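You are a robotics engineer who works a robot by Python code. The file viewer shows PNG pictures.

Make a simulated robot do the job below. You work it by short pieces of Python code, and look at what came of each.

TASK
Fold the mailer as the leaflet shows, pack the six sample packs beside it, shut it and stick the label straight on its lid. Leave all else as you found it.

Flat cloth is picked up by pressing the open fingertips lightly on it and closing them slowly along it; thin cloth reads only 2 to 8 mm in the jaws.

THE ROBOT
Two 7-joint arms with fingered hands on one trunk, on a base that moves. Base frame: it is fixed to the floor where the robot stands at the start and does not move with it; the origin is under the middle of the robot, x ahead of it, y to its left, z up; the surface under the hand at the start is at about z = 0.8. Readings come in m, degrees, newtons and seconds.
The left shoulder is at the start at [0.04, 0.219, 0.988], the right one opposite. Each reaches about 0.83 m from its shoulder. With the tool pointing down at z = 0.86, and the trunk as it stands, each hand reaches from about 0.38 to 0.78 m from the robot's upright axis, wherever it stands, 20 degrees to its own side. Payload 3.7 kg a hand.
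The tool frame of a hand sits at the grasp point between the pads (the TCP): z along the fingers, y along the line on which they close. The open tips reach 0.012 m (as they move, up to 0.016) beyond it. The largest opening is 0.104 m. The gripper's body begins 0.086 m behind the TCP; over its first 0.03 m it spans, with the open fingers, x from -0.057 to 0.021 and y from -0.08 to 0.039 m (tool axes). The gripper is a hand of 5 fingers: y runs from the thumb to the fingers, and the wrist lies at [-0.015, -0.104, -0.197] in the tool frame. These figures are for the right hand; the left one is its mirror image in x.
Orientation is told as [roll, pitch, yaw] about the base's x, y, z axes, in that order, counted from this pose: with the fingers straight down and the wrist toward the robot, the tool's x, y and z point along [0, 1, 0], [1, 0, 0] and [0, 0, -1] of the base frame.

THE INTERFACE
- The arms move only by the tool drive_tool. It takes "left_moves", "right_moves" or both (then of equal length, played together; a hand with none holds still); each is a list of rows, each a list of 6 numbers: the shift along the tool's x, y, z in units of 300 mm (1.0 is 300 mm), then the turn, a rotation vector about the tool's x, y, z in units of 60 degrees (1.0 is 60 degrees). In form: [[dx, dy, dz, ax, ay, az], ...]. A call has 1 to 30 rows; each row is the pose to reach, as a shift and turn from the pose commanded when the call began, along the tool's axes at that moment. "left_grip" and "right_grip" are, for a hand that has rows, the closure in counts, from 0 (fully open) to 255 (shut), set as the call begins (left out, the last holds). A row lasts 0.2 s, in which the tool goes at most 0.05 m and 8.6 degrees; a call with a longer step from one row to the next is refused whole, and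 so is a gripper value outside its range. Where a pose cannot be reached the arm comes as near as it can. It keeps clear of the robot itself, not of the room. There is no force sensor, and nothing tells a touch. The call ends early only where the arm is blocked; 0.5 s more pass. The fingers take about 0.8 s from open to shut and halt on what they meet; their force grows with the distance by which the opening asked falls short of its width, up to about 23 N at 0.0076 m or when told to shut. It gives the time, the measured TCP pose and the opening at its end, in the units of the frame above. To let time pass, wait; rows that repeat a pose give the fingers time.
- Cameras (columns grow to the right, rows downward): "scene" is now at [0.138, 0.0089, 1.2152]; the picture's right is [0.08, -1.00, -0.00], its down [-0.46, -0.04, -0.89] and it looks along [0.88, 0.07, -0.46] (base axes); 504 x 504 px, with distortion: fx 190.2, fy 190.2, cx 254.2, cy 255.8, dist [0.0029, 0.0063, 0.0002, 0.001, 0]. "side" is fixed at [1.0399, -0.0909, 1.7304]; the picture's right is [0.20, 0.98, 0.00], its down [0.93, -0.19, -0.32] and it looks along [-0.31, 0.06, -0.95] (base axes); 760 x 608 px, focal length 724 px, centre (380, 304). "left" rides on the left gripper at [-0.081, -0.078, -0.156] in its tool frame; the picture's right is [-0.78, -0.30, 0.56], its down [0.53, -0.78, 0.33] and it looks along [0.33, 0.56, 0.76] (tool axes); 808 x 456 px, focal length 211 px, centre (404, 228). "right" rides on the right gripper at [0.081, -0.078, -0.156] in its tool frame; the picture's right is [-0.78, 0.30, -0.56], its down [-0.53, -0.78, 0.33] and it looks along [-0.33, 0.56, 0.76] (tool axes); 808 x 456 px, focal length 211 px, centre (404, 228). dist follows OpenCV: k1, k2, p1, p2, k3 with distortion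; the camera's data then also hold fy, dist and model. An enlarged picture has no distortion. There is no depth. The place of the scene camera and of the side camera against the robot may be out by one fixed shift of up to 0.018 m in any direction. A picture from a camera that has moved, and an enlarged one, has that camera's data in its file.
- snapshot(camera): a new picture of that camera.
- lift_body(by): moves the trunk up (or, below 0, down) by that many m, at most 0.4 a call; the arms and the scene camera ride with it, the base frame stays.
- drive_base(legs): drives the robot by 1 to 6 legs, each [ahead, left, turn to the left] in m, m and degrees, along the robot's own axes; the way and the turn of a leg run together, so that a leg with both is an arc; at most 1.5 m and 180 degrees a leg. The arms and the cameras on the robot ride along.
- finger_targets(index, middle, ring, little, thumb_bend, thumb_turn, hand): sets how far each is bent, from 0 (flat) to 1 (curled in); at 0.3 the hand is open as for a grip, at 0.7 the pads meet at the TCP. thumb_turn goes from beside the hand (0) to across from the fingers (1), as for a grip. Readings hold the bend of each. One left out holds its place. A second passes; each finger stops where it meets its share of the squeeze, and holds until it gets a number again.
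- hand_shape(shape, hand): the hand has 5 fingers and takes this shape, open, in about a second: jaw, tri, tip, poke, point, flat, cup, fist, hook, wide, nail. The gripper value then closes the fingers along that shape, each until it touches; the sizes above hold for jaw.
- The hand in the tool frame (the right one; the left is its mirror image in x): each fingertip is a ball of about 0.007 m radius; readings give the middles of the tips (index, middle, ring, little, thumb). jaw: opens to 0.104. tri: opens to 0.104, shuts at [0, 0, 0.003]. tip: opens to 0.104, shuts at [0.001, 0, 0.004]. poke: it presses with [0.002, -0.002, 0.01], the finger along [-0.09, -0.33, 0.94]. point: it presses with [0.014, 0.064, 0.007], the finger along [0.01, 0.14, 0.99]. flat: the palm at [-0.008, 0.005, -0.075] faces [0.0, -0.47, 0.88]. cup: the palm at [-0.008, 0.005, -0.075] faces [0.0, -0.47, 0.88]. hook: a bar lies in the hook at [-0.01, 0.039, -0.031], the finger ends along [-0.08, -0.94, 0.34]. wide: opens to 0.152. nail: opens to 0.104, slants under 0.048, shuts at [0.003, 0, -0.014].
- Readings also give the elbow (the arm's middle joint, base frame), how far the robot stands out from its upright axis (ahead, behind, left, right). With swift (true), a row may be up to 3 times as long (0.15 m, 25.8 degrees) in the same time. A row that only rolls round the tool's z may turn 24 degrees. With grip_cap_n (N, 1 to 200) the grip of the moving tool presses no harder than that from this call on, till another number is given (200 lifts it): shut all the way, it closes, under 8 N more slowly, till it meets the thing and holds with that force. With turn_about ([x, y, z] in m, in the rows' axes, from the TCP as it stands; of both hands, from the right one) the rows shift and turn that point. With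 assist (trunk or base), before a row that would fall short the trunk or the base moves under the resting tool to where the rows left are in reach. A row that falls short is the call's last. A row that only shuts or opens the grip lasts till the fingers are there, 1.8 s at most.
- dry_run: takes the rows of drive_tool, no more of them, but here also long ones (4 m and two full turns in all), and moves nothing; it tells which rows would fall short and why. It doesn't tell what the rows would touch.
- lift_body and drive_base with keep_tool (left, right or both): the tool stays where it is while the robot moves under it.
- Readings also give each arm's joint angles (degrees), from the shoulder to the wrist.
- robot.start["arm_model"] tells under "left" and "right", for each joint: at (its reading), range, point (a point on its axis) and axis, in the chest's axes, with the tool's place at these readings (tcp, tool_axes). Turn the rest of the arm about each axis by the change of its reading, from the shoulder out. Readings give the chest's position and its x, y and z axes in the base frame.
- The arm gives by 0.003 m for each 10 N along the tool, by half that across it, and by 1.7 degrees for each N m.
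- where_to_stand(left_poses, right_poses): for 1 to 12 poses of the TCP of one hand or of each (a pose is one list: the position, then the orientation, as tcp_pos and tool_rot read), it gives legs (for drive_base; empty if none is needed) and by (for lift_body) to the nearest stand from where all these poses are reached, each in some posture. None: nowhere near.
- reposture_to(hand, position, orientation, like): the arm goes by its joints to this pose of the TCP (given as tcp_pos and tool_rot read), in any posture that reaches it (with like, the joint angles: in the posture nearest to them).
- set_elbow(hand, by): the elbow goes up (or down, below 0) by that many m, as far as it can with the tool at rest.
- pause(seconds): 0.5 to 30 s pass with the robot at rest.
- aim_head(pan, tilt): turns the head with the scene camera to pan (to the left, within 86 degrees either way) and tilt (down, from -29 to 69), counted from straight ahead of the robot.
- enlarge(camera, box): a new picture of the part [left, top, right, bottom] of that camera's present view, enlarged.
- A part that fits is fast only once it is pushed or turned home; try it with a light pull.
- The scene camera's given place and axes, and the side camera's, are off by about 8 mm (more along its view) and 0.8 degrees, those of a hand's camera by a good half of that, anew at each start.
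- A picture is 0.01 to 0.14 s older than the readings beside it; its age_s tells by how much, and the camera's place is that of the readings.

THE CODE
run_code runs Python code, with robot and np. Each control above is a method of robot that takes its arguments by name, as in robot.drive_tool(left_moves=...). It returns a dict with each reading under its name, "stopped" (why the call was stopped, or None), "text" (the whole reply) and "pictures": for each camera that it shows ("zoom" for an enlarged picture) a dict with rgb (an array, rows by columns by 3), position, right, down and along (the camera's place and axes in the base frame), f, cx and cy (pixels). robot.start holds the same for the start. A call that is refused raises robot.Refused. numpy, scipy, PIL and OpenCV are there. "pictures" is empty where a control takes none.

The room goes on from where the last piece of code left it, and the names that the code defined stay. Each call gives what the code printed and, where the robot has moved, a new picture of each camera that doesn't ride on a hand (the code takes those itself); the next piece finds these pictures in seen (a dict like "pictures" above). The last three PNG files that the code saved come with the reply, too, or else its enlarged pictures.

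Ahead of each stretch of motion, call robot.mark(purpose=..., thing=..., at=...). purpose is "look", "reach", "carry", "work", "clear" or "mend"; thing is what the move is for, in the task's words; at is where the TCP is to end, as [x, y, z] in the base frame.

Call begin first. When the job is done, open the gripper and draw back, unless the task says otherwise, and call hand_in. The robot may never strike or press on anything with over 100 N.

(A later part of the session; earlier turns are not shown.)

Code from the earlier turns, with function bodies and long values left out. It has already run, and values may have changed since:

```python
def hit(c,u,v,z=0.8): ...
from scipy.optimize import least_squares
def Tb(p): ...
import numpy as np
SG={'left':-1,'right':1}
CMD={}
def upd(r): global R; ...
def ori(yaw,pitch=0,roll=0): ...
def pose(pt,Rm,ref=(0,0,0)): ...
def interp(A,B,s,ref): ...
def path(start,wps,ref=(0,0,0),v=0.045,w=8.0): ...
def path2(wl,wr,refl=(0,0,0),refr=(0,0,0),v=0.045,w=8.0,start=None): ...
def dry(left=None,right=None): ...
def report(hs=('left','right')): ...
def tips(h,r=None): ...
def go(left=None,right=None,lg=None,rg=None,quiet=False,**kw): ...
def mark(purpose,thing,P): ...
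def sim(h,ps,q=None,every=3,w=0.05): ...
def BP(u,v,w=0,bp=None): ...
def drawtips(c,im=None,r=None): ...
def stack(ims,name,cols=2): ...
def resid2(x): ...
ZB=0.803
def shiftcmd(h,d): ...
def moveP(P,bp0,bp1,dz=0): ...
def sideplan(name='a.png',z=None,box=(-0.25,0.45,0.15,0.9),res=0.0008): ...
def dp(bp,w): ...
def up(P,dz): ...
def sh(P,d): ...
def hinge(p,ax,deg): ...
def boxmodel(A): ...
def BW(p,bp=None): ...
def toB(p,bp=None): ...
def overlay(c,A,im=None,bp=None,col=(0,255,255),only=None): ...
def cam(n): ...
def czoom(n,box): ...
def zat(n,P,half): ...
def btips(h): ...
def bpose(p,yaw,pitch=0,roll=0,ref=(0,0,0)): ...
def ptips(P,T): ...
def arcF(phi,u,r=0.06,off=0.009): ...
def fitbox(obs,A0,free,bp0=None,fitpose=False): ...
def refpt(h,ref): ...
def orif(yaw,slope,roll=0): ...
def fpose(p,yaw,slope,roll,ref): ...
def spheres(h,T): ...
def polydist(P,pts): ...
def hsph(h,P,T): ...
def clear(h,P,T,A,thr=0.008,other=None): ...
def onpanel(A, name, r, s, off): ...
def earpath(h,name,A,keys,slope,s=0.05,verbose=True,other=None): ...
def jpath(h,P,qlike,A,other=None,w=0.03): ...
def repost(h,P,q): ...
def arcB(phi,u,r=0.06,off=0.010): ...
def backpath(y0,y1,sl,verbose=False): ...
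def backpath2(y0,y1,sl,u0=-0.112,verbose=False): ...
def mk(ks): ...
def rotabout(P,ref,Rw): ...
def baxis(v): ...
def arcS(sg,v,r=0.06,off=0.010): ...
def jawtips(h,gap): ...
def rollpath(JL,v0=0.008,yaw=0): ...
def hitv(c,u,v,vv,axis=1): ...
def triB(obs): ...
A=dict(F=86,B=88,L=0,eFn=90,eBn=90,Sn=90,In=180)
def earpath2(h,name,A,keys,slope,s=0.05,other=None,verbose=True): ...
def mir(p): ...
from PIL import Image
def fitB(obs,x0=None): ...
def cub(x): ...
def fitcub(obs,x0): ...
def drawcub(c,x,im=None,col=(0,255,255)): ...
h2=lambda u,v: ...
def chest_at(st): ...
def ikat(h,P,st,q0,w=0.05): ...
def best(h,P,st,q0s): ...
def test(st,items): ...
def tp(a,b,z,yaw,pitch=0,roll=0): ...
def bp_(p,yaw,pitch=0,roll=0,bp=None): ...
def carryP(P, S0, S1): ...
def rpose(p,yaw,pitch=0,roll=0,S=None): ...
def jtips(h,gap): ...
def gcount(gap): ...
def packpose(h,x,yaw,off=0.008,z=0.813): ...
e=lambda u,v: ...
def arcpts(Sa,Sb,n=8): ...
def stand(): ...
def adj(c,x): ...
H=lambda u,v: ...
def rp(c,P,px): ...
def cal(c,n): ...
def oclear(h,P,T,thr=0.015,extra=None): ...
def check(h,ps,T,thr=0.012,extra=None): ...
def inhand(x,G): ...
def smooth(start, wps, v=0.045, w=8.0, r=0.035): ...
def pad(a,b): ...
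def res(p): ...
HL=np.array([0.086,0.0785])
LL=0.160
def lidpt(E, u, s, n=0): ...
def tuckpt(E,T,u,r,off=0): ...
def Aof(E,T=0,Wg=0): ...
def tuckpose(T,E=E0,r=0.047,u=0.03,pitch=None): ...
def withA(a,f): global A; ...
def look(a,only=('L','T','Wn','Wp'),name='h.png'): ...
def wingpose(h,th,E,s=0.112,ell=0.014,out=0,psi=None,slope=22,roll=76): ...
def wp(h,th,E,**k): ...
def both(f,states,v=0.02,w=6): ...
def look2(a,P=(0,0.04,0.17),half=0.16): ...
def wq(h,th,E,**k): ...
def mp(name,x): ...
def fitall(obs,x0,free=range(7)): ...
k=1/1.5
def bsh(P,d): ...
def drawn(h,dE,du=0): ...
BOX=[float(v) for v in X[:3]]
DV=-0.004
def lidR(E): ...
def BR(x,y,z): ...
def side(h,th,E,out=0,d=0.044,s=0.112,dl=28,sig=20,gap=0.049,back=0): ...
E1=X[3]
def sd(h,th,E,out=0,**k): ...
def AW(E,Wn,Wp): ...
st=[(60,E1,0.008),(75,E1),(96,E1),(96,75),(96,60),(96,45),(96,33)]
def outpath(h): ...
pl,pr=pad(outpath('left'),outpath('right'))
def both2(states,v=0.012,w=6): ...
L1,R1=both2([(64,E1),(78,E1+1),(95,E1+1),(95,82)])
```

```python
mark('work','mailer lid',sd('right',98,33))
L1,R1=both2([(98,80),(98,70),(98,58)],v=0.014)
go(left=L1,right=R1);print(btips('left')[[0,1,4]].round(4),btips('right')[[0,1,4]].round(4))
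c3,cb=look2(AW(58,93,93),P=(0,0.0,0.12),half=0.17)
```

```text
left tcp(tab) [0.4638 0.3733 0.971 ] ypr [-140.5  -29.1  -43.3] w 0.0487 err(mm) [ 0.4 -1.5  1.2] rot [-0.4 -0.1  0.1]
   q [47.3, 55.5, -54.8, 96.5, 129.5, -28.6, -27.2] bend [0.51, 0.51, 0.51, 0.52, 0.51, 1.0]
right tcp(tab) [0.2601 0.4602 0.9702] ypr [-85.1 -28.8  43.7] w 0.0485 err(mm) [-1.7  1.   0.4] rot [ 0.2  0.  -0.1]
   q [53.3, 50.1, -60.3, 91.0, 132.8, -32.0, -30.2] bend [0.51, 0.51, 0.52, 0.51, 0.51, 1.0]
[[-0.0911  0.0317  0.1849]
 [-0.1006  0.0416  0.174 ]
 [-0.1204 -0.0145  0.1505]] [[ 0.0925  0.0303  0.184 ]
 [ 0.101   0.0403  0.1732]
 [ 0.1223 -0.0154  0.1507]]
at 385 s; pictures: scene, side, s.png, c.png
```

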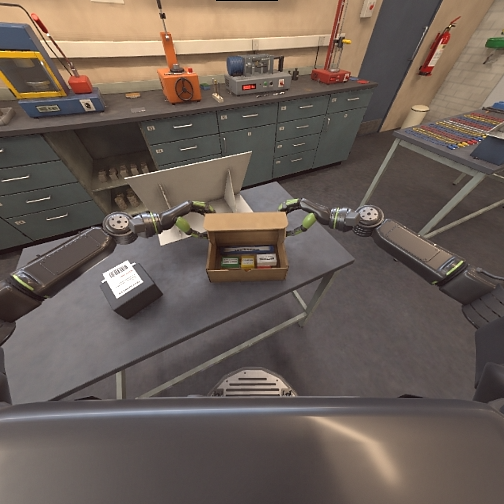

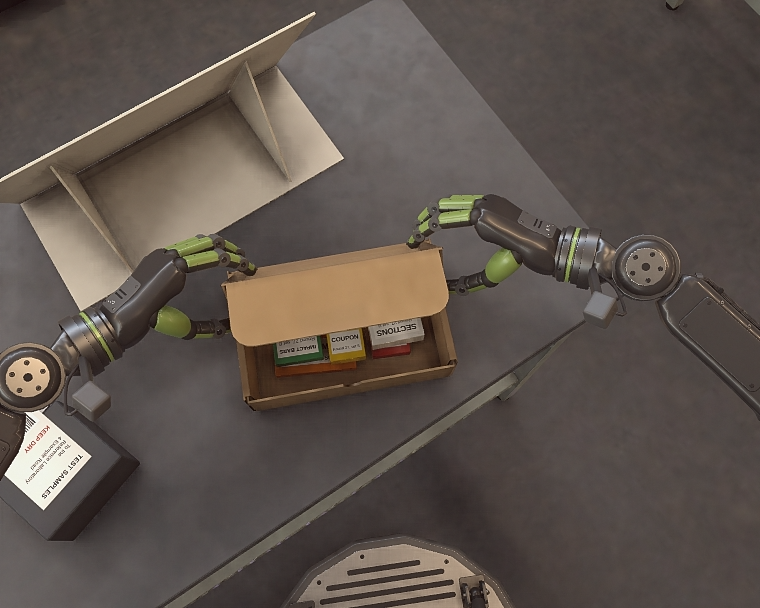

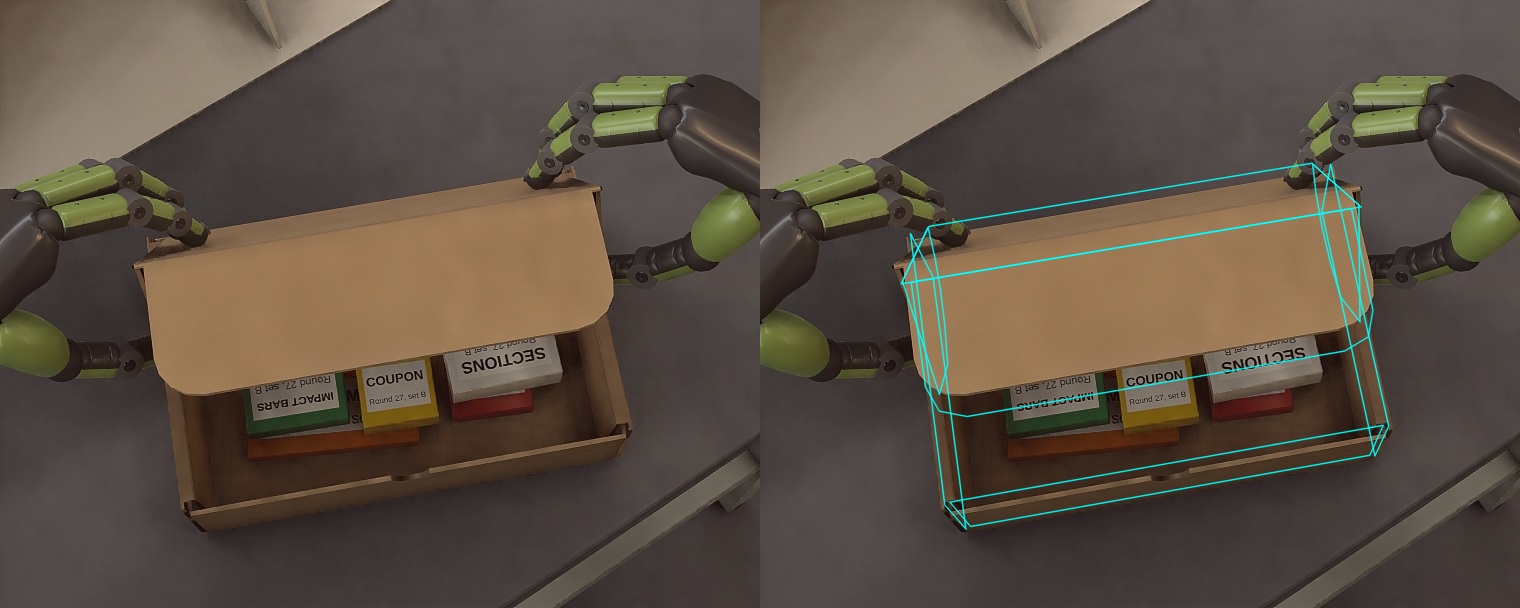

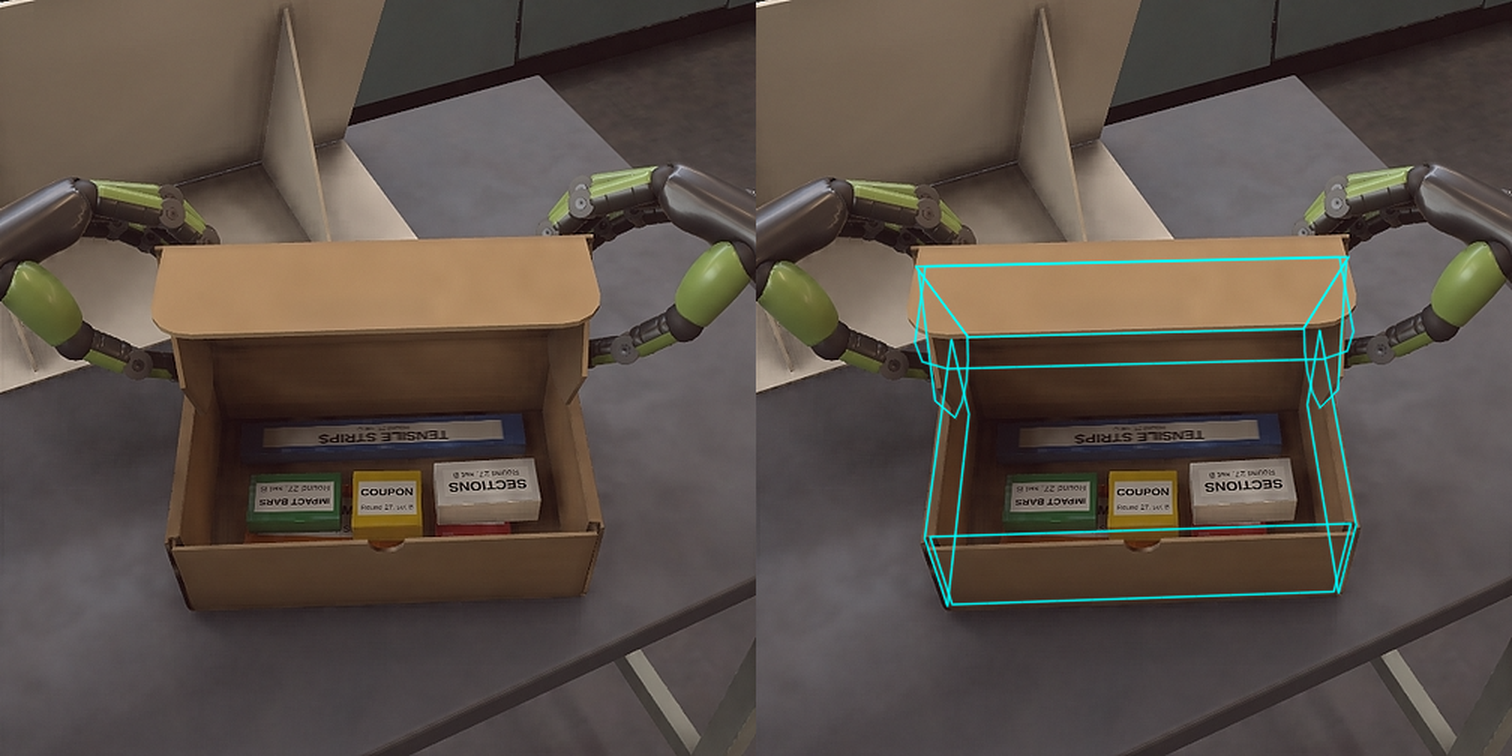

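```python
def fitlid(obs,x0,free):
    # x: a,b,ang,E,T,Wn,Wp,hinge v
    x0=np.array(x0,float);free=list(free)
    def res(y):
        x=x0.copy();x[free]=y;HL[0]=x[7]
        return np.concatenate([rp(c,BW(mp(n,x),x[:3]),px) for c,px,n in obs]+[(x[3:7]-x0[3:7])*0.01,[(x[7]-x0[7])*100]])
    s=least_squares(res,x0[free],x_scale=np.array([.01,.01,3,5,5,5,5,.01])[free]);x=x0.copy();x[free]=s.x;HL[0]=x[7];print('res',s.fun[:-5].round(1));print(x.round(4));return x
obs=[(c3,(135,266),'Kn'),(c3,(601,187),'Kp'),(c3,(205,395),'Tn'),(c3,(578,332),'Tp'),(c3,(632,428),'Fp'),(c3,(181,512),'Fn'),(cb,(156*k,247*k),'Kn'),(cb,(592*k,236*k),'Kp'),(cb,(185*k,338*k),'Tn'),(cb,(570*k,331*k),'Tp'),(cb,(167*k,538*k),'Fn'),(cb,(604*k,523*k),'Fp')]
X=fitlid(obs,[*BOX,63,62,90,90,0.083],[0,1,2,3,4,7])
print('front wall top',[toB(Tb(hit(c3,*px,ZB+0.078)),X[:3]).round(4) for px in[(200,507),(390,473),(615,434)]])
for h in('left','right'):
    t=toB(tips(h)[0],X[:3])-[0,DV,0];U,S_,N=lidR(X[3]);print(h,(t-lidpt(X[3],0,0))@np.array([U,S_,N]).T)
BOX=[float(v) for v in X[:3]]
def idxpose(h,E,Eo,dl=24,sig=32,u=0.092,s=0.115,n=-0.0065):
    Rm=sd(h,98,Eo,dl=dl,sig=sig)[1];return pose(BP(*(lidpt(E,SG[h]*u,s,n)+[0,DV,0])),Rm,jtips(h,0.048)[0])
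for h in('left','right'):
    ps=[idxpose(h,55,54),idxpose(h,46,50),idxpose(h,40,48,dl=27),idxpose(h,35,47,dl=33)]
    for P,E in zip(ps,(55,46,40,35)): print(h,E,ptips(P,jtips(h,0.048))[[0,1,2,4]].round(3).tolist(),withA(AW(E,88,88),lambda:oclear(h,P,jtips(h,0.048),0.004)))
    sim(h,ps,every=1)
```

```text
res [-0.3  0.1 -0.5  0.5 -2.2  0.6  2.6 -1.2 -0.4 -0.6  0.7 -2.2  0.2 -0.5
  0.6  0.1  1.4  1.  -1.1 -0.5 -0.7  2.1 -0.8  1.3]
[   0.3671    0.4266 -202.6324   61.7438   61.2587   90.       90.
    0.0859]
front wall top [array([-0.1195, -0.0844,  0.078 ]), array([-0.0111, -0.0844,  0.078 ]), array([ 0.1195, -0.0852,  0.078 ])]
left [-0.0906  0.1168 -0.0074]
right [ 0.093   0.1169 -0.0054]
left 55 [[-0.092, 0.021, 0.176], [-0.1, 0.033, 0.167], [-0.111, 0.044, 0.16], [-0.121, -0.021, 0.14]] L:idxT -4 | Wn:thT -7
left 46 [[-0.092, 0.007, 0.166], [-0.1, 0.019, 0.157], [-0.111, 0.031, 0.151], [-0.121, -0.033, 0.126]] L:idxT -4 | Wn:thT -7
left 40 [[-0.092, -0.002, 0.157], [-0.1, 0.011, 0.149], [-0.11, 0.023, 0.145], [-0.124, -0.039, 0.118]] L:idxT -3 | Wn:thT -4
left 35 [[-0.092, -0.009, 0.15], [-0.099, 0.005, 0.142], [-0.109, 0.018, 0.139], [-0.13, -0.043, 0.112]] L:idxT -3 | Wn:thT 2
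0 [ 41.  55. -49.  98. 130. -28. -33.] elbow [0.92 0.54 1.03] wrist [0.68 0.37 1.02] 
1 [ 33.  54. -43. 100. 129. -27. -39.] elbow [0.93 0.56 1.01] wrist [0.69 0.39 1.  ] 
2 [ 31.  53. -41. 100. 127. -30. -42.] elbow [0.93 0.56 1.  ] wrist [0.69 0.39 1.  ] 
3 [ 33.  53. -41.  98. 124. -37. -42.] elbow [0.92 0.56 1.  ] wrist [0.69 0.38 1.01] 
right 55 [[0.092, 0.021, 0.176], [0.1, 0.033, 0.167], [0.111, 0.044, 0.16], [0.121, -0.021, 0.14]] L:idxT -4 | Wp:thT -7
right 46 [[0.092, 0.007, 0.166], [0.1, 0.019, 0.157], [0.111, 0.031, 0.151], [0.121, -0.033, 0.126]] L:idxT -4 | Wp:thT -7
right 40 [[0.092, -0.002, 0.157], [0.1, 0.011, 0.149], [0.11, 0.023, 0.145], [0.124, -0.039, 0.118]] L:idxT -3 | Wp:thT -4
right 35 [[0.092, -0.009, 0.15], [0.099, 0.005, 0.142], [0.109, 0.018, 0.139], [0.13, -0.043, 0.112]] L:idxT -3 | Wp:thT 2
0 [ 47.  49. -55.  92. 132. -32. -36.] elbow [0.08 0.9  1.02] wrist [0.11 0.61 1.02] 
1 [ 40.  49. -49.  95. 131. -31. -41.] elbow [0.08 0.92 1.01] wrist [0.11 0.63 1.  ] 
2 [ 38.  48. -47.  95. 129. -34. -44.] elbow [0.09 0.92 1.  ] wrist [0.11 0.63 1.  ] 
3 [ 40.  48. -47.  93. 126. -40. -44.] elbow [0.09 0.92 1.  ] wrist [0.1  0.62 1.01]
at 385 s; pictures: none, as the robot has not moved
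```

```python
f=lambda h:[idxpose(h,55,54),idxpose(h,46,50),idxpose(h,40,48,dl=27),idxpose(h,35,47,dl=33)]
L1,R1=path2(f('left'),f('right'),jtips('left',0.048)[0],jtips('right',0.048)[0],v=0.018,w=7)
mark('work','mailer lid',R1[-1])
go(left=L1,right=R1);print(btips('left')[[0,1,4]].round(4),btips('right')[[0,1,4]].round(4))
c3,cb=look2(AW(35,88,88),P=(0,-0.01,0.10),half=0.16)
```

```text
left tcp(tab) [0.4823 0.4039 0.9352] ypr [-153.9  -35.   -31.2] w 0.0481 err(mm) [ 1.1 -0.   0.2] rot [0.  0.1 0.3]
   q [36.7, 55.6, -46.9, 98.8, 130.1, -33.4, -45.4] bend [0.51, 0.51, 0.51, 0.52, 0.5, 1.0]
right tcp(tab) [0.2696 0.4914 0.9354] ypr [-71.2 -34.9  31.4] w 0.0485 err(mm) [-1.1 -0.2  0.4] rot [ 0.1 -0.3  0. ]
   q [44.7, 50.7, -54.4, 93.0, 133.5, -37.0, -48.8] bend [0.51, 0.51, 0.52, 0.51, 0.51, 1.0]
[[-0.0927 -0.0096  0.1498]
 [-0.1011  0.0045  0.1426]
 [-0.1297 -0.0418  0.1127]] [[ 0.0926 -0.0082  0.1499]
 [ 0.1003  0.0056  0.143 ]
 [ 0.1295 -0.0423  0.1124]]
at 387 s; pictures: scene, side, s.png, c.png
```

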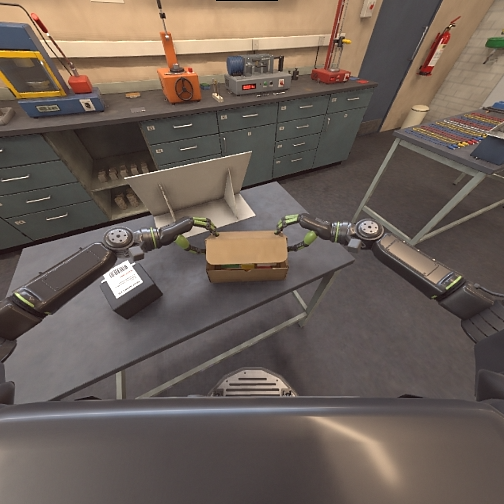

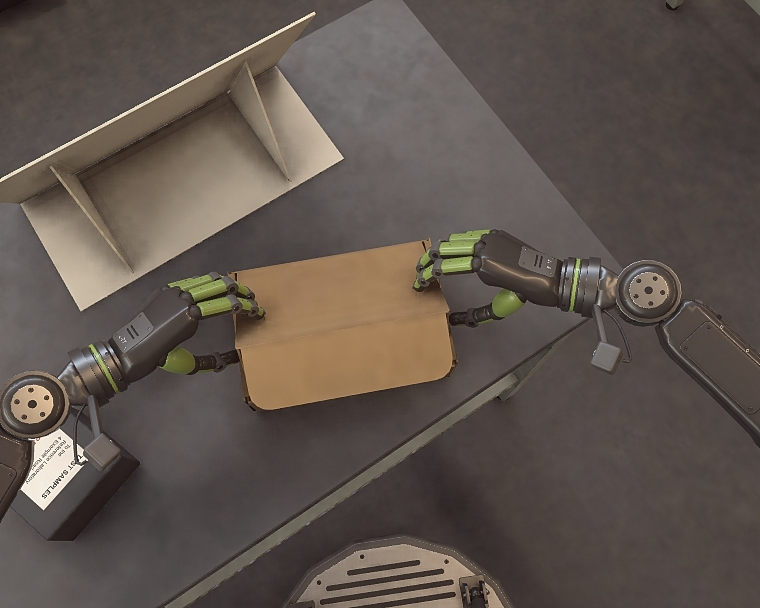

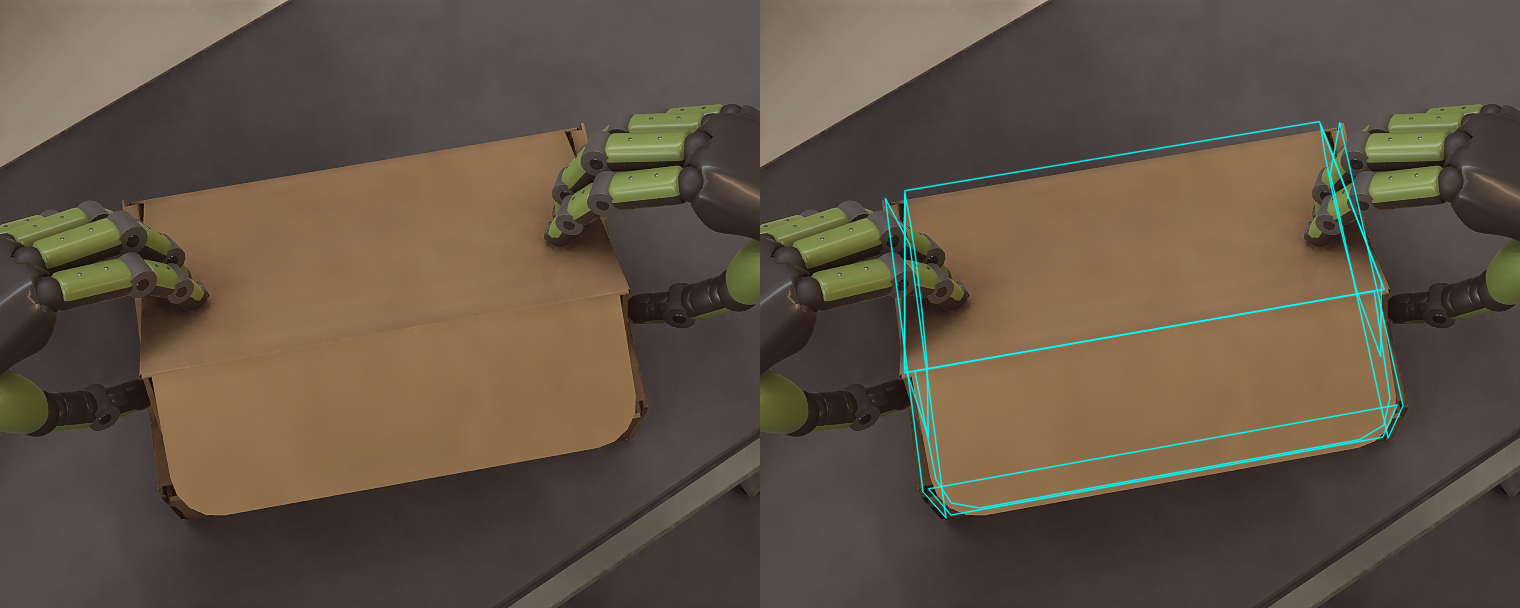

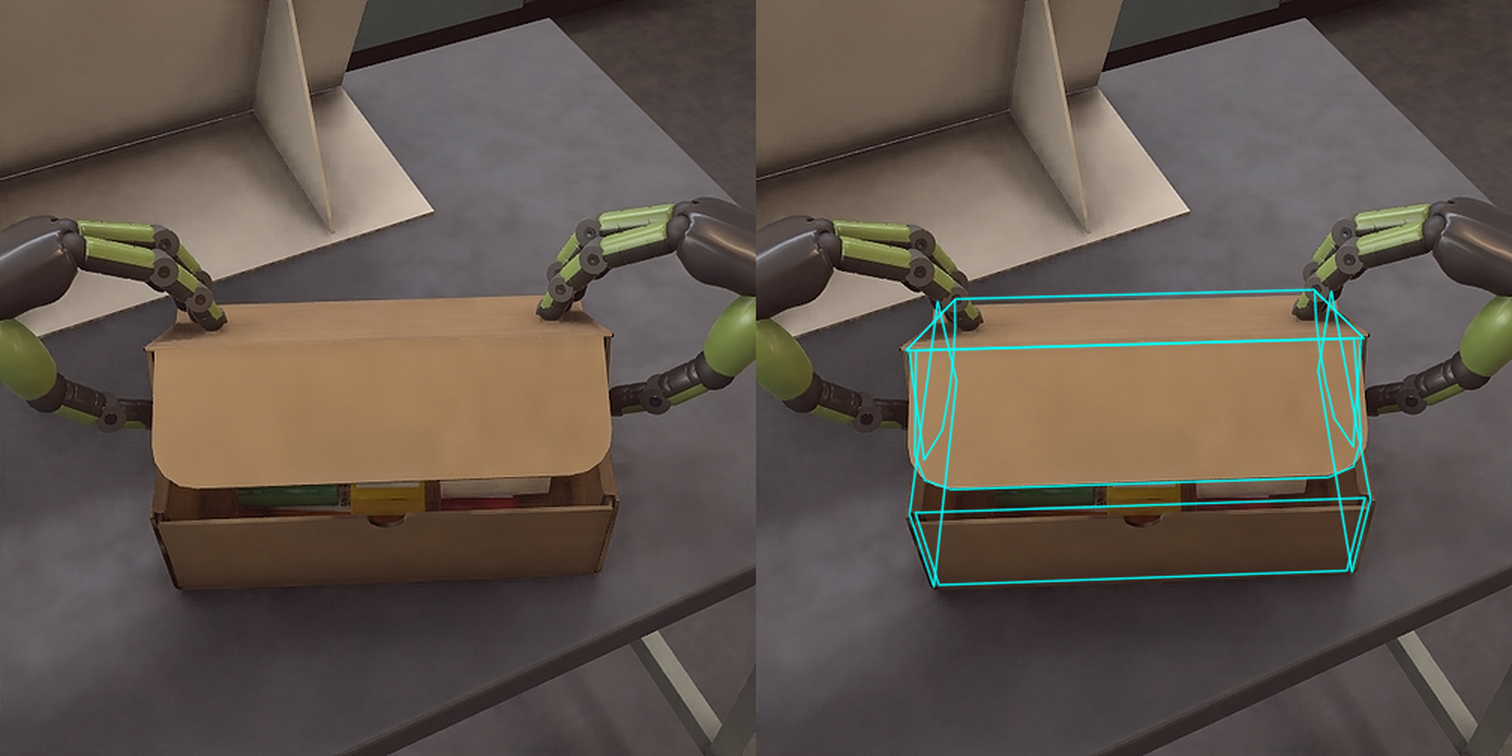

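```python
import inspect
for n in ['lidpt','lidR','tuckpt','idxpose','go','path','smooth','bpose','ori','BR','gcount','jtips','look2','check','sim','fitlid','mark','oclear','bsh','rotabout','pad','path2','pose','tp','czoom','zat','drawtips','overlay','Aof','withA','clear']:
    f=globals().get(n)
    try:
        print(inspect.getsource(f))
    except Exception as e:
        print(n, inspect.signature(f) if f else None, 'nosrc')
print(BOX,HL,DV)
report()
```

```text
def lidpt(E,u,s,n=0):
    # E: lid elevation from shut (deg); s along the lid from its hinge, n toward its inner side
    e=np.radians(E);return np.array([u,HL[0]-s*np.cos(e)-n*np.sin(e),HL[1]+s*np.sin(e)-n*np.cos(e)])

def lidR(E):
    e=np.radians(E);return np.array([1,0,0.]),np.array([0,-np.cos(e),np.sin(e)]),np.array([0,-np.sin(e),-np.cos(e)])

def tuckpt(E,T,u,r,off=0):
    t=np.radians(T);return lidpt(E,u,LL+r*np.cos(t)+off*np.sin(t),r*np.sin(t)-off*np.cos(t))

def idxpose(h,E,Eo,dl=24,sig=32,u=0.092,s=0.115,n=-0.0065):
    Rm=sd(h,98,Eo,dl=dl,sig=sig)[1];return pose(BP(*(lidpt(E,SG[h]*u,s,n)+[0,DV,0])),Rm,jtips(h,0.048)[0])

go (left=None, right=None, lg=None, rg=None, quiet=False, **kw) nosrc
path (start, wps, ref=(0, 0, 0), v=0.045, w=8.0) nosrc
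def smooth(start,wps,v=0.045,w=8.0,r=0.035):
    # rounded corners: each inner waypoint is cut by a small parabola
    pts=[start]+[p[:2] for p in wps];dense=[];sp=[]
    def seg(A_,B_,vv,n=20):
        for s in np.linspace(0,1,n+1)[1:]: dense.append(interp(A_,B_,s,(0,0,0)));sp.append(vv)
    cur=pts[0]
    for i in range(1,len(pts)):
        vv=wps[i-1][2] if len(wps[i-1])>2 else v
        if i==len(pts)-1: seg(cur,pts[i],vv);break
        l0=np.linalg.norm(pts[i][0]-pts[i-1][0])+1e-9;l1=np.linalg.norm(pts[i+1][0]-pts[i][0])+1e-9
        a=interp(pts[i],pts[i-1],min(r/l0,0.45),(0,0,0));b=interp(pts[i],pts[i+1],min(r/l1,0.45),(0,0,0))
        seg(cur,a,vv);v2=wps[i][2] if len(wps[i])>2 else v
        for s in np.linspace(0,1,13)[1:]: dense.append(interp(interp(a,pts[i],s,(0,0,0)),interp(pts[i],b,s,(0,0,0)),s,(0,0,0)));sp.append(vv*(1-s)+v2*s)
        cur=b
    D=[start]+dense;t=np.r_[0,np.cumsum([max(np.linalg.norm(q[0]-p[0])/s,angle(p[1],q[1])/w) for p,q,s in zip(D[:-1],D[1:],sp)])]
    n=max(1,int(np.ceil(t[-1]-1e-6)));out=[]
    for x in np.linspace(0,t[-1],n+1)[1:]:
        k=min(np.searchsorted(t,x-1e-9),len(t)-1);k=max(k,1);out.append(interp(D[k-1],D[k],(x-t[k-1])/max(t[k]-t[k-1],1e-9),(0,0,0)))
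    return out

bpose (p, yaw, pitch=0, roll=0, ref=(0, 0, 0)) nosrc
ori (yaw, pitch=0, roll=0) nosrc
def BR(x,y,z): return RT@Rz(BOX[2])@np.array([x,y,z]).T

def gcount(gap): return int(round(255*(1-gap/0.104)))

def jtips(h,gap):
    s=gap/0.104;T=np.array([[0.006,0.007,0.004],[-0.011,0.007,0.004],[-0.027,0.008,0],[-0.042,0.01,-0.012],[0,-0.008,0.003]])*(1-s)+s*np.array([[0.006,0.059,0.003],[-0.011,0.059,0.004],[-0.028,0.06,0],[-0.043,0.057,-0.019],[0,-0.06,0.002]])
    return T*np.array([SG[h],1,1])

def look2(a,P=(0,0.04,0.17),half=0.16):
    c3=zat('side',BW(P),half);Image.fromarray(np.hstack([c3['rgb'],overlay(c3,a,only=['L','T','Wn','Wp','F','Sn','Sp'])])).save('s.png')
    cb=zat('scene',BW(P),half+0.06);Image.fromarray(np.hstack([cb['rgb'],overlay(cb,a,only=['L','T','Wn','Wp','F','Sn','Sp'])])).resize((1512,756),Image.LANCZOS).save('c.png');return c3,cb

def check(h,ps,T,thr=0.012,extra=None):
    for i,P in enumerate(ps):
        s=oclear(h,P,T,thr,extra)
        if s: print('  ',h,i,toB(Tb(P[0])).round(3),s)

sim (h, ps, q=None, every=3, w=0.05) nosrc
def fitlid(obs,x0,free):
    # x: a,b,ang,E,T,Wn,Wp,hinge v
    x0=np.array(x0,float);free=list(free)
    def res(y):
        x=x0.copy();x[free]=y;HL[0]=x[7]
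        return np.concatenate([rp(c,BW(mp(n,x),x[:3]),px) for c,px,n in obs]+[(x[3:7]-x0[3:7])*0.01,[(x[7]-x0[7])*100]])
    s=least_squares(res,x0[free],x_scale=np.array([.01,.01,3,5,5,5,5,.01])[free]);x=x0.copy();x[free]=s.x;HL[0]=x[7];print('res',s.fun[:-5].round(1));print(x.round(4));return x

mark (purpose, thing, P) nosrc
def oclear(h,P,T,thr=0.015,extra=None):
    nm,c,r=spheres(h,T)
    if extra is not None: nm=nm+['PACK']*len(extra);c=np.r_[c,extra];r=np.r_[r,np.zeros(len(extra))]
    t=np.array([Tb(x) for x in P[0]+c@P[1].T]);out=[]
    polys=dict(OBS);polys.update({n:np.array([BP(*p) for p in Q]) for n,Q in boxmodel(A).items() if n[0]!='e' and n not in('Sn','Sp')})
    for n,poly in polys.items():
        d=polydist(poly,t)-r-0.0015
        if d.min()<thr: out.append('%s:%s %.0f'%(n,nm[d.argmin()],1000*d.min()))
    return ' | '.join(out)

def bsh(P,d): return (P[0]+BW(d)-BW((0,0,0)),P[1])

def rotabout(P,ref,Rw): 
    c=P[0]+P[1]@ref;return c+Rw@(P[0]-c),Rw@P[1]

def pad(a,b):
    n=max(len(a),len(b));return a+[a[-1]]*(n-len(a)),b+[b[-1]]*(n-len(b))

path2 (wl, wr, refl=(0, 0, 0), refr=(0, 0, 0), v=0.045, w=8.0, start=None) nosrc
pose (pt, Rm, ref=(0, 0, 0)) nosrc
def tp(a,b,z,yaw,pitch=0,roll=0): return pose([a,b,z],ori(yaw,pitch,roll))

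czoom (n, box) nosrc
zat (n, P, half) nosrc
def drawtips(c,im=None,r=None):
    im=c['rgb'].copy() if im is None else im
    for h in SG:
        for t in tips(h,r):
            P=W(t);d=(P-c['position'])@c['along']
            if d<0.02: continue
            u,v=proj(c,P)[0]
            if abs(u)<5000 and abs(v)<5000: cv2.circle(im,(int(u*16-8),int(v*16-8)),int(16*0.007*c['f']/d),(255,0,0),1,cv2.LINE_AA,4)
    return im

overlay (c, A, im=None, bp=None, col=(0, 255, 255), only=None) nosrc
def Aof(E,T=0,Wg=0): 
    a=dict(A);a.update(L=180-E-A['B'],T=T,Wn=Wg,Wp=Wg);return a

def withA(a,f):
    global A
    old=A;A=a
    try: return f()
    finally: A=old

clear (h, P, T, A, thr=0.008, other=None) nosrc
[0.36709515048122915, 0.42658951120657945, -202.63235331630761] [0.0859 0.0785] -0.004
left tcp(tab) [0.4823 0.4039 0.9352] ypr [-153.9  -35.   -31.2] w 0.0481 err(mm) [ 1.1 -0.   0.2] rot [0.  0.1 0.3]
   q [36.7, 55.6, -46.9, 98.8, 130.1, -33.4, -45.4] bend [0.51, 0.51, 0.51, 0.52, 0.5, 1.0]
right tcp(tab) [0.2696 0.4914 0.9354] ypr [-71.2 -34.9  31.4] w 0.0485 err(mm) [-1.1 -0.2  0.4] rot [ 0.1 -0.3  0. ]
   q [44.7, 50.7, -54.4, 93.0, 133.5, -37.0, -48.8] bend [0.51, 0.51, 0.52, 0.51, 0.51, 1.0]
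at 387 s; pictures: none, as the robot has not moved
```

```python
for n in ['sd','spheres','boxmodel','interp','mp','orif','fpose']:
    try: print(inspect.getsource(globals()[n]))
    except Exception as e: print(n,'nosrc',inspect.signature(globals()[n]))
print(A, LL)
a=Aof(35,61,95)
c3,cb=look2(a,P=(0,0.0,0.12),half=0.2)
cl=cam('left');cr=cam('right')
Image.fromarray(np.vstack([cl['rgb'],cr['rgb']])).save('h.png')
print(btips('left').round(4),btips('right').round(4))
```

```text
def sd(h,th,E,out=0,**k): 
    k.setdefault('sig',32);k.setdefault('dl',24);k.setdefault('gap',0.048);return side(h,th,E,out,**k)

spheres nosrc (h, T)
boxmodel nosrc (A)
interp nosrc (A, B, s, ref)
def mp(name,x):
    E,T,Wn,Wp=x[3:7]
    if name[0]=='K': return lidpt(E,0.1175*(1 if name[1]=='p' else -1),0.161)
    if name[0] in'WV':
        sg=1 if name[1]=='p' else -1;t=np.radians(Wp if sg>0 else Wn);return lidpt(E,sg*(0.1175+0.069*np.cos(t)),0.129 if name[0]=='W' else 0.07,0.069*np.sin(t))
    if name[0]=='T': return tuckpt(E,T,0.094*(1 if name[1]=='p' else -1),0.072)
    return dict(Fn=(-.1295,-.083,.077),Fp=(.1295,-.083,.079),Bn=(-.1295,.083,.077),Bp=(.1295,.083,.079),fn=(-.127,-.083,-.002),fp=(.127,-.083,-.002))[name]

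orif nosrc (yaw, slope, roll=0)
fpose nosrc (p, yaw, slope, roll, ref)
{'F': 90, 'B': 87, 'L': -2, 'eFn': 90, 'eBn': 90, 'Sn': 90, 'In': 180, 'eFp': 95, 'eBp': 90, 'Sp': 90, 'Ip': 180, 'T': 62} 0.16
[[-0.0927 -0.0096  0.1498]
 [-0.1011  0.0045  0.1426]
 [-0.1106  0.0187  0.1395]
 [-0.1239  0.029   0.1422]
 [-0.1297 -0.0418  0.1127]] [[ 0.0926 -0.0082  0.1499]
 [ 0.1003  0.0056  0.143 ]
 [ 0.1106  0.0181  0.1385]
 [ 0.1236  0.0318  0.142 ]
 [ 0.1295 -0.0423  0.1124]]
at 387 s; pictures: s.png, c.png, h.png
```

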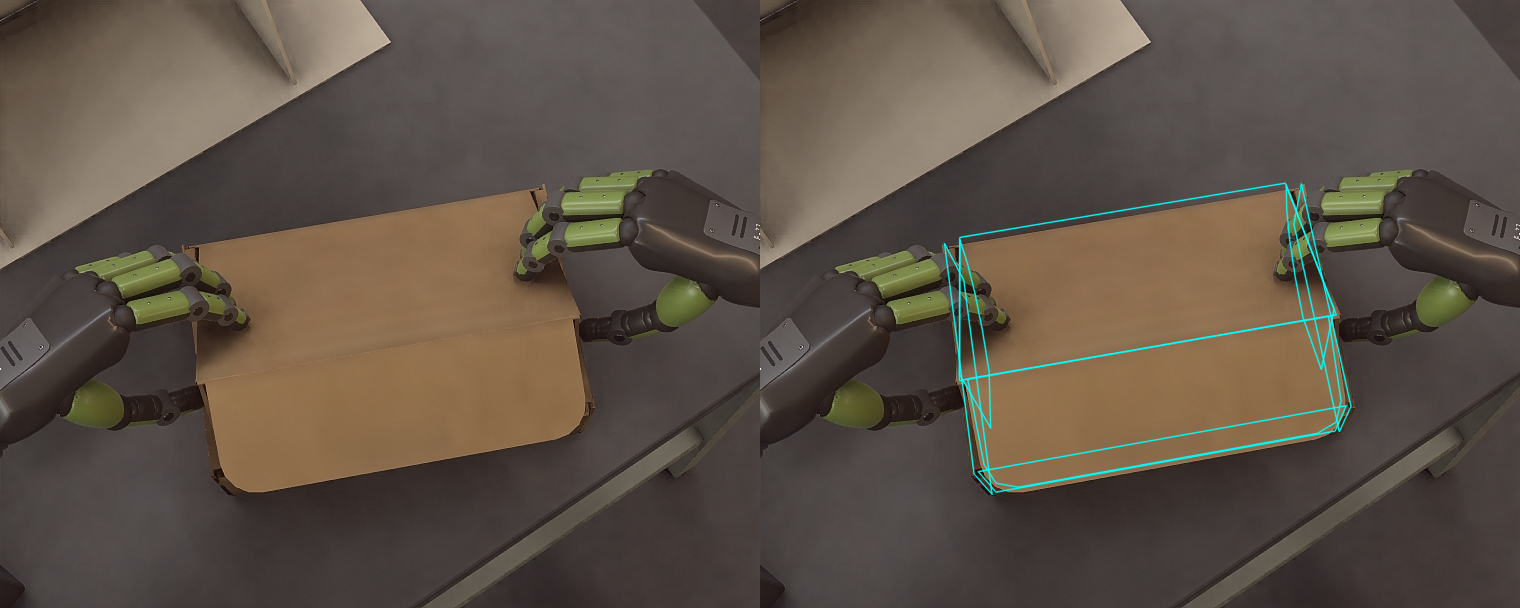

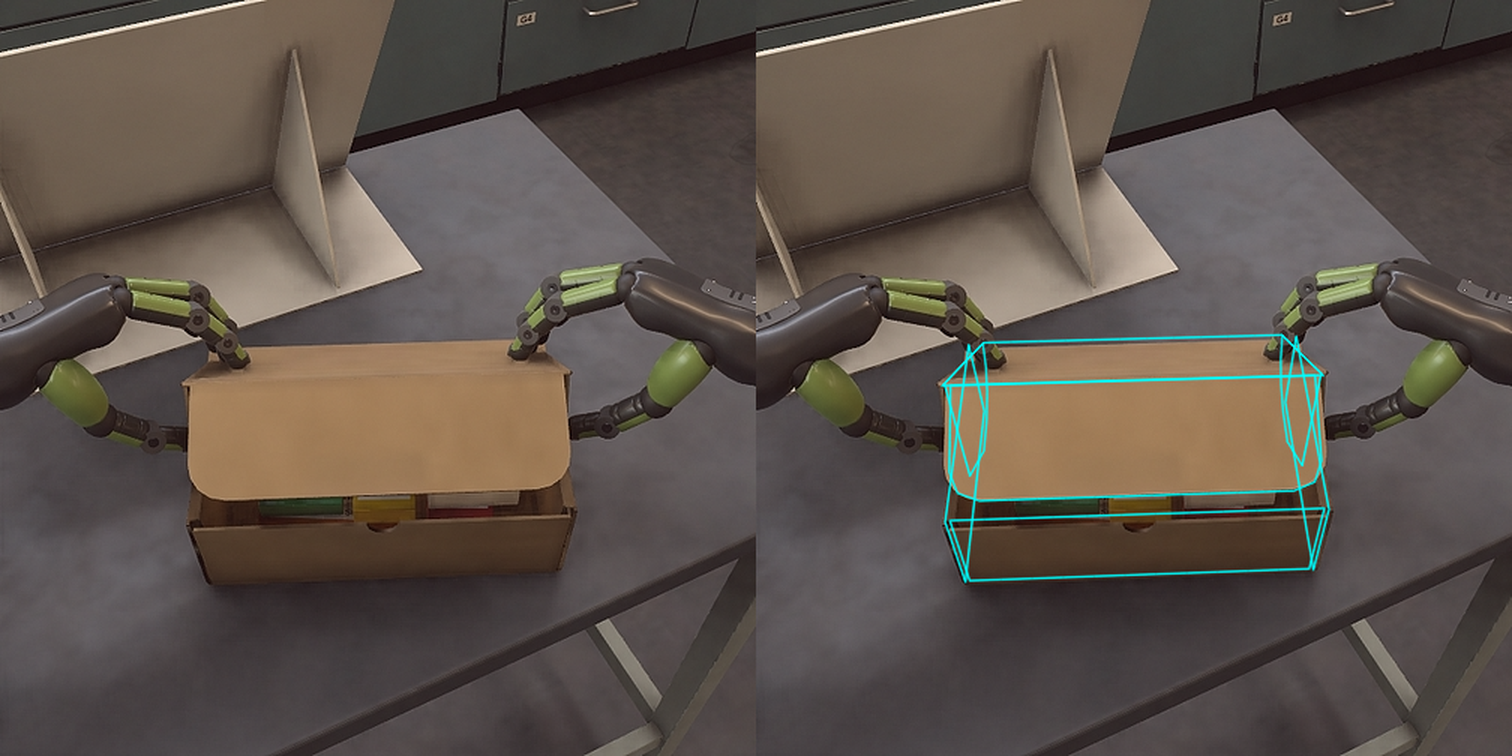

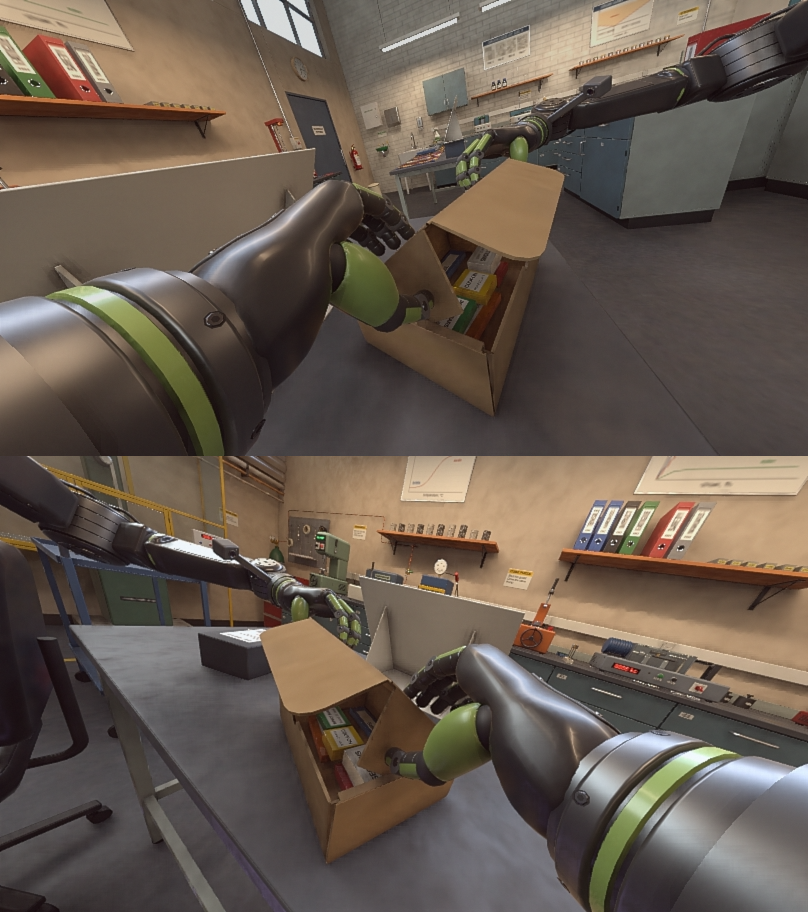

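```python
from scipy.optimize import brentq
GAP=0.062
def tpin(E,T,pitch,r=0.05,off=0.0085,u=0.0,yaw=90,roll=0,gap=GAP):
    return bpose(tuckpt(E,T,u,r,off)+[0,DV,0],yaw,pitch,roll,ref=jtips('right',gap)[4])
def inlid(E,p):
    U,S,N=lidR(E);d=np.array(p)-lidpt(E,0,0);return np.array([d@U,d@S,d@N])
def fing(P,E,gap=GAP,h='right'):
    T=jtips(h,gap);return np.array([inlid(E,toB(Tb(P[0]+P[1]@t))-[0,DV,0]) for t in T])
for E,T in[(35,61),(35,80),(35,104),(28,104),(22,104)]:
    for p in(-10,-16,-22,-29):
        print(E,T,p,fing(tpin(E,T,p),E)[:3,1:].round(3).tolist())
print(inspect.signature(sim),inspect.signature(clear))
P0=CMD['right'];print(toB(Tb(P0[0]+P0[1]@np.array([-0.015,-0.104,-0.197]))))
PL=CMD['left'];print('left cam',toB(Tb(PL[0]+PL[1]@np.array([-0.081,-0.078,-0.156]))),'wrist',toB(Tb(PL[0]+PL[1]@np.array([0.015,-0.104,-0.197]))))
```

```text
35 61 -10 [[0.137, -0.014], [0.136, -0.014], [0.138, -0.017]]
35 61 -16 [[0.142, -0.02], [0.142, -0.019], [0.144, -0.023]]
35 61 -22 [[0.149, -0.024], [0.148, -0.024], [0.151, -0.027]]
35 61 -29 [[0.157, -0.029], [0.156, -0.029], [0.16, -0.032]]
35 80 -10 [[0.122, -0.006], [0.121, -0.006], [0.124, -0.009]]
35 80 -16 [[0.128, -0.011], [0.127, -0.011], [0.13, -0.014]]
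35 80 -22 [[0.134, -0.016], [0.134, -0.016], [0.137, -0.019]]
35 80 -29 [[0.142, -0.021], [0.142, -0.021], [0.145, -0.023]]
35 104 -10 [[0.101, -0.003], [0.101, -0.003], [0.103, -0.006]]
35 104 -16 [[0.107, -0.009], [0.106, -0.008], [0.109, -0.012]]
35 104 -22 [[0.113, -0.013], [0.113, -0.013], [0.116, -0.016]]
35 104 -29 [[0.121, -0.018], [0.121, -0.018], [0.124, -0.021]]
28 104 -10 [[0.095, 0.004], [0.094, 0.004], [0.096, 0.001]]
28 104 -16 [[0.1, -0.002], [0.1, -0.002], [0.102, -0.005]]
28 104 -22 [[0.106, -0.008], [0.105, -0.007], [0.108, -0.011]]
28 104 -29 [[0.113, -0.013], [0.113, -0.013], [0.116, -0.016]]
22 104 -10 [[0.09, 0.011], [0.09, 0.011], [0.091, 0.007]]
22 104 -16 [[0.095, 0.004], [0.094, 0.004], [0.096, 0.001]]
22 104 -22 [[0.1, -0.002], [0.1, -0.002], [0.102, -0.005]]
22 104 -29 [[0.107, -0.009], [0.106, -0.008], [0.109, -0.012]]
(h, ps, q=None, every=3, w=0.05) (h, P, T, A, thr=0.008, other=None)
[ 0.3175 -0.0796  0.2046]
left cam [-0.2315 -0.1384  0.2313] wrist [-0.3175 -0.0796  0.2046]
at 387 s; pictures: none, as the robot has not moved
```

```python
Tg=jtips('right',GAP);th=Tg[4]
P0=CMD['right']
Pc=tpin(35,61,-15)
Ppre=bsh(Pc,(0,-0.004,0.014))
w1=(interp(P0,Pc,0.12,(0,0,0))[0]*0+bsh(P0,(0.016,-0.006,0.022))[0],interp(P0,Pc,0.1,(0,0,0))[1])
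R2=interp(P0,Pc,0.5,(0,0,0))[1]
w2=pose(BP(0.128,-0.085,0.185),R2,th)
w3=pose(BP(0.03,-0.104,0.185),interp(P0,Pc,0.95,(0,0,0))[1],th)
ps=smooth(P0,[w1,w2,w3,(*Ppre,0.025)],r=0.03)
arc1=[tpin(35,T,-15) for T in(61,70,79,88)]
a35=Aof(35,61,95)
withA(a35,lambda:check('right',ps,Tg,0.010))
for P in ps+arc1: print(toB(Tb(P[0]+P[1]@th)).round(3),toB(Tb(P[0]+P[1]@Tg[0])).round(3),'cam',toB(Tb(P[0]+P[1]@np.array([0.081,-0.078,-0.156]))).round(3))
sim('right',ps+arc1+[tpin(35,104,-15),tpin(28,104,-22),tpin(22,104,-28),tpin(15,104,-35)],every=2)
```

```text
[ 0.145 -0.057  0.133] [ 0.102 -0.008  0.175] cam [ 0.223 -0.156  0.264]
[ 0.142 -0.066  0.15 ] [ 0.101 -0.012  0.188] cam [ 0.198 -0.17   0.288]
[ 0.135 -0.075  0.166] [ 0.098 -0.016  0.2  ] cam [ 0.17  -0.182  0.31 ]
[ 0.124 -0.083  0.178] [ 0.091 -0.02   0.209] cam [ 0.136 -0.19   0.325]
[ 0.105 -0.09   0.185] [ 0.078 -0.023  0.212] cam [ 0.094 -0.194  0.333]
[ 0.08  -0.095  0.185] [ 0.059 -0.025  0.21 ] cam [ 0.047 -0.195  0.334]
[ 0.053 -0.1    0.185] [ 0.038 -0.027  0.207] cam [-0.001 -0.192  0.332]
[ 0.023 -0.103  0.181] [ 0.015 -0.029  0.2  ] cam [-0.051 -0.186  0.325]
[-0.    -0.102  0.17 ] [-0.006 -0.027  0.189] cam [-0.081 -0.181  0.313]
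[ 0.    -0.098  0.156] [-0.006 -0.023  0.175] cam [-0.081 -0.177  0.299]
[-0.    -0.095  0.149] [-0.006 -0.02   0.168] cam [-0.081 -0.174  0.291]
[ 0.    -0.091  0.142] [-0.006 -0.016  0.161] cam [-0.081 -0.17   0.285]
[ 0.    -0.086  0.135] [-0.006 -0.011  0.154] cam [-0.081 -0.165  0.278]
0 [ 51.  58. -61. 103. 123. -27. -32.] elbow [0.06 0.94 1.06] wrist [0.12 0.65 1.05] 
2 [ 70.  63. -79. 120.  63. -24.  38.] elbow [0.04 0.94 1.11] wrist [0.17 0.68 1.1 ] 
4 [ 70.  54. -72. 130.  40. -56.  66.] elbow [0.05 0.89 1.1 ] wrist [0.26 0.68 1.14] 
6 [ 75.  34. -76. 130.  32. -88.  80.] elbow [0.1  0.79 1.1 ] wrist [0.36 0.66 1.16] 
8 [  79.   18.  -83.  121.   30. -103.   89.] elbow [0.16 0.72 1.11] wrist [0.44 0.63 1.15] 
10 [ 79.  18. -87. 119.  28. -99.  91.] elbow [0.16 0.72 1.11] wrist [0.43 0.63 1.13] 
12 [ 79.  18. -89. 117.  27. -96.  91.] elbow [0.16 0.72 1.1 ] wrist [0.43 0.62 1.11] 
14 [ 76.  18. -95. 118.  15. -96.  96.] elbow [0.16 0.72 1.09] wrist [0.44 0.63 1.07] 
16 [  69.   17. -104.  117.   -8.  -99.  101.] elbow [0.17 0.73 1.05] wrist [0.45 0.66 1.  ]
at 387 s; pictures: none, as the robot has not moved
```

```python
w1=pose(BP(0.147,-0.052,0.131),ori(-71,-26,30),th)
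w2=pose(BP(0.128,-0.085,0.185),ori(-88,-12,19),th)
w3=pose(BP(0.03,-0.104,0.185),ori(-110,-14,2),th)
ps=smooth(P0,[w1,w2,w3,(*Ppre,0.025)],r=0.03)
withA(a35,lambda:check('right',ps,Tg,0.012))
for P in ps[:4]: print(toB(Tb(P[0]+P[1]@th)).round(3),fing(P,35)[:4].round(3).tolist())
sim('right',ps+arc1,every=1)
print(dry(right=ps+arc1))
```

```text
right 0 [ 0.122 -0.026  0.147] L:idxT 11
[ 0.143 -0.052  0.127] [[0.095, 0.121, -0.021], [0.103, 0.106, -0.021], [0.113, 0.093, -0.026], [0.132, 0.087, -0.036]]
[ 0.142 -0.06   0.144] [[0.095, 0.129, -0.028], [0.105, 0.115, -0.028], [0.116, 0.103, -0.032], [0.135, 0.099, -0.043]]
[ 0.138 -0.07   0.159] [[0.093, 0.138, -0.033], [0.105, 0.125, -0.033], [0.118, 0.115, -0.037], [0.137, 0.113, -0.048]]
[ 0.13  -0.078  0.172] [[0.09, 0.146, -0.038], [0.103, 0.135, -0.038], [0.117, 0.126, -0.042], [0.136, 0.126, -0.053]]
0 [ 53.  54. -61.  96. 125. -37. -34.] elbow [0.06 0.91 1.05] wrist [0.11 0.62 1.05] 
1 [ 62.  57. -69. 103. 112. -33. -14.] elbow [0.05 0.92 1.08] wrist [0.12 0.63 1.08] 
2 [ 70.  59. -76. 110.  94. -31.  10.] elbow [0.05 0.92 1.11] wrist [0.15 0.64 1.11] 
3 [ 76.  59. -79. 116.  76. -37.  33.] elbow [0.05 0.91 1.12] wrist [0.18 0.65 1.13] 
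4 [ 78.  56. -78. 121.  62. -46.  51.] elbow [0.05 0.89 1.13] wrist [0.22 0.65 1.15] 
5 [ 79.  51. -78. 125.  52. -58.  65.] elbow [0.06 0.87 1.13] wrist [0.26 0.66 1.16] 
6 [ 81.  43. -80. 127.  43. -71.  75.] elbow [0.07 0.83 1.13] wrist [0.31 0.66 1.16] 
7 [ 83.  34. -82. 127.  38. -84.  83.] elbow [0.1  0.78 1.13] wrist [0.36 0.65 1.17] 
8 [ 84.  24. -85. 124.  36. -96.  90.] elbow [0.13 0.74 1.14] wrist [0.41 0.64 1.16] 
9 [ 85.  18. -88. 121.  34. -99.  94.] elbow [0.16 0.72 1.14] wrist [0.44 0.63 1.15] 
10 [ 84.  18. -91. 120.  32. -98.  95.] elbow [0.16 0.72 1.13] wrist [0.44 0.63 1.13] 
11 [ 84.  18. -92. 119.  32. -96.  96.] elbow [0.15 0.72 1.13] wrist [0.43 0.63 1.13] 
12 [ 84.  18. -93. 118.  31. -95.  96.] elbow [0.15 0.72 1.13] wrist [0.43 0.62 1.12] 
13 [ 84.  18. -94. 117.  30. -94.  96.] elbow [0.15 0.72 1.13] wrist [0.43 0.62 1.11] 
DRY: every row is in reach
right fingertips at the last pose, as now bent (base frame): [[0.797, -0.08, 0.955], [0.797, -0.063, 0.955], [0.798, -0.047, 0.959], [0.799, -0.032, 0.971], [0.858, -0.076, 0.939]]
every row is in reach
right fingertips at the last pose, as now bent (base frame): [[0.797, -0.08, 0.955], [0.797, -0.063, 0.955], [0.798, -0.047, 0.959], [0.799, -0.032, 0.971], [0.858, -0.076, 0.939]]
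at 387 s; pictures: scene, side
```

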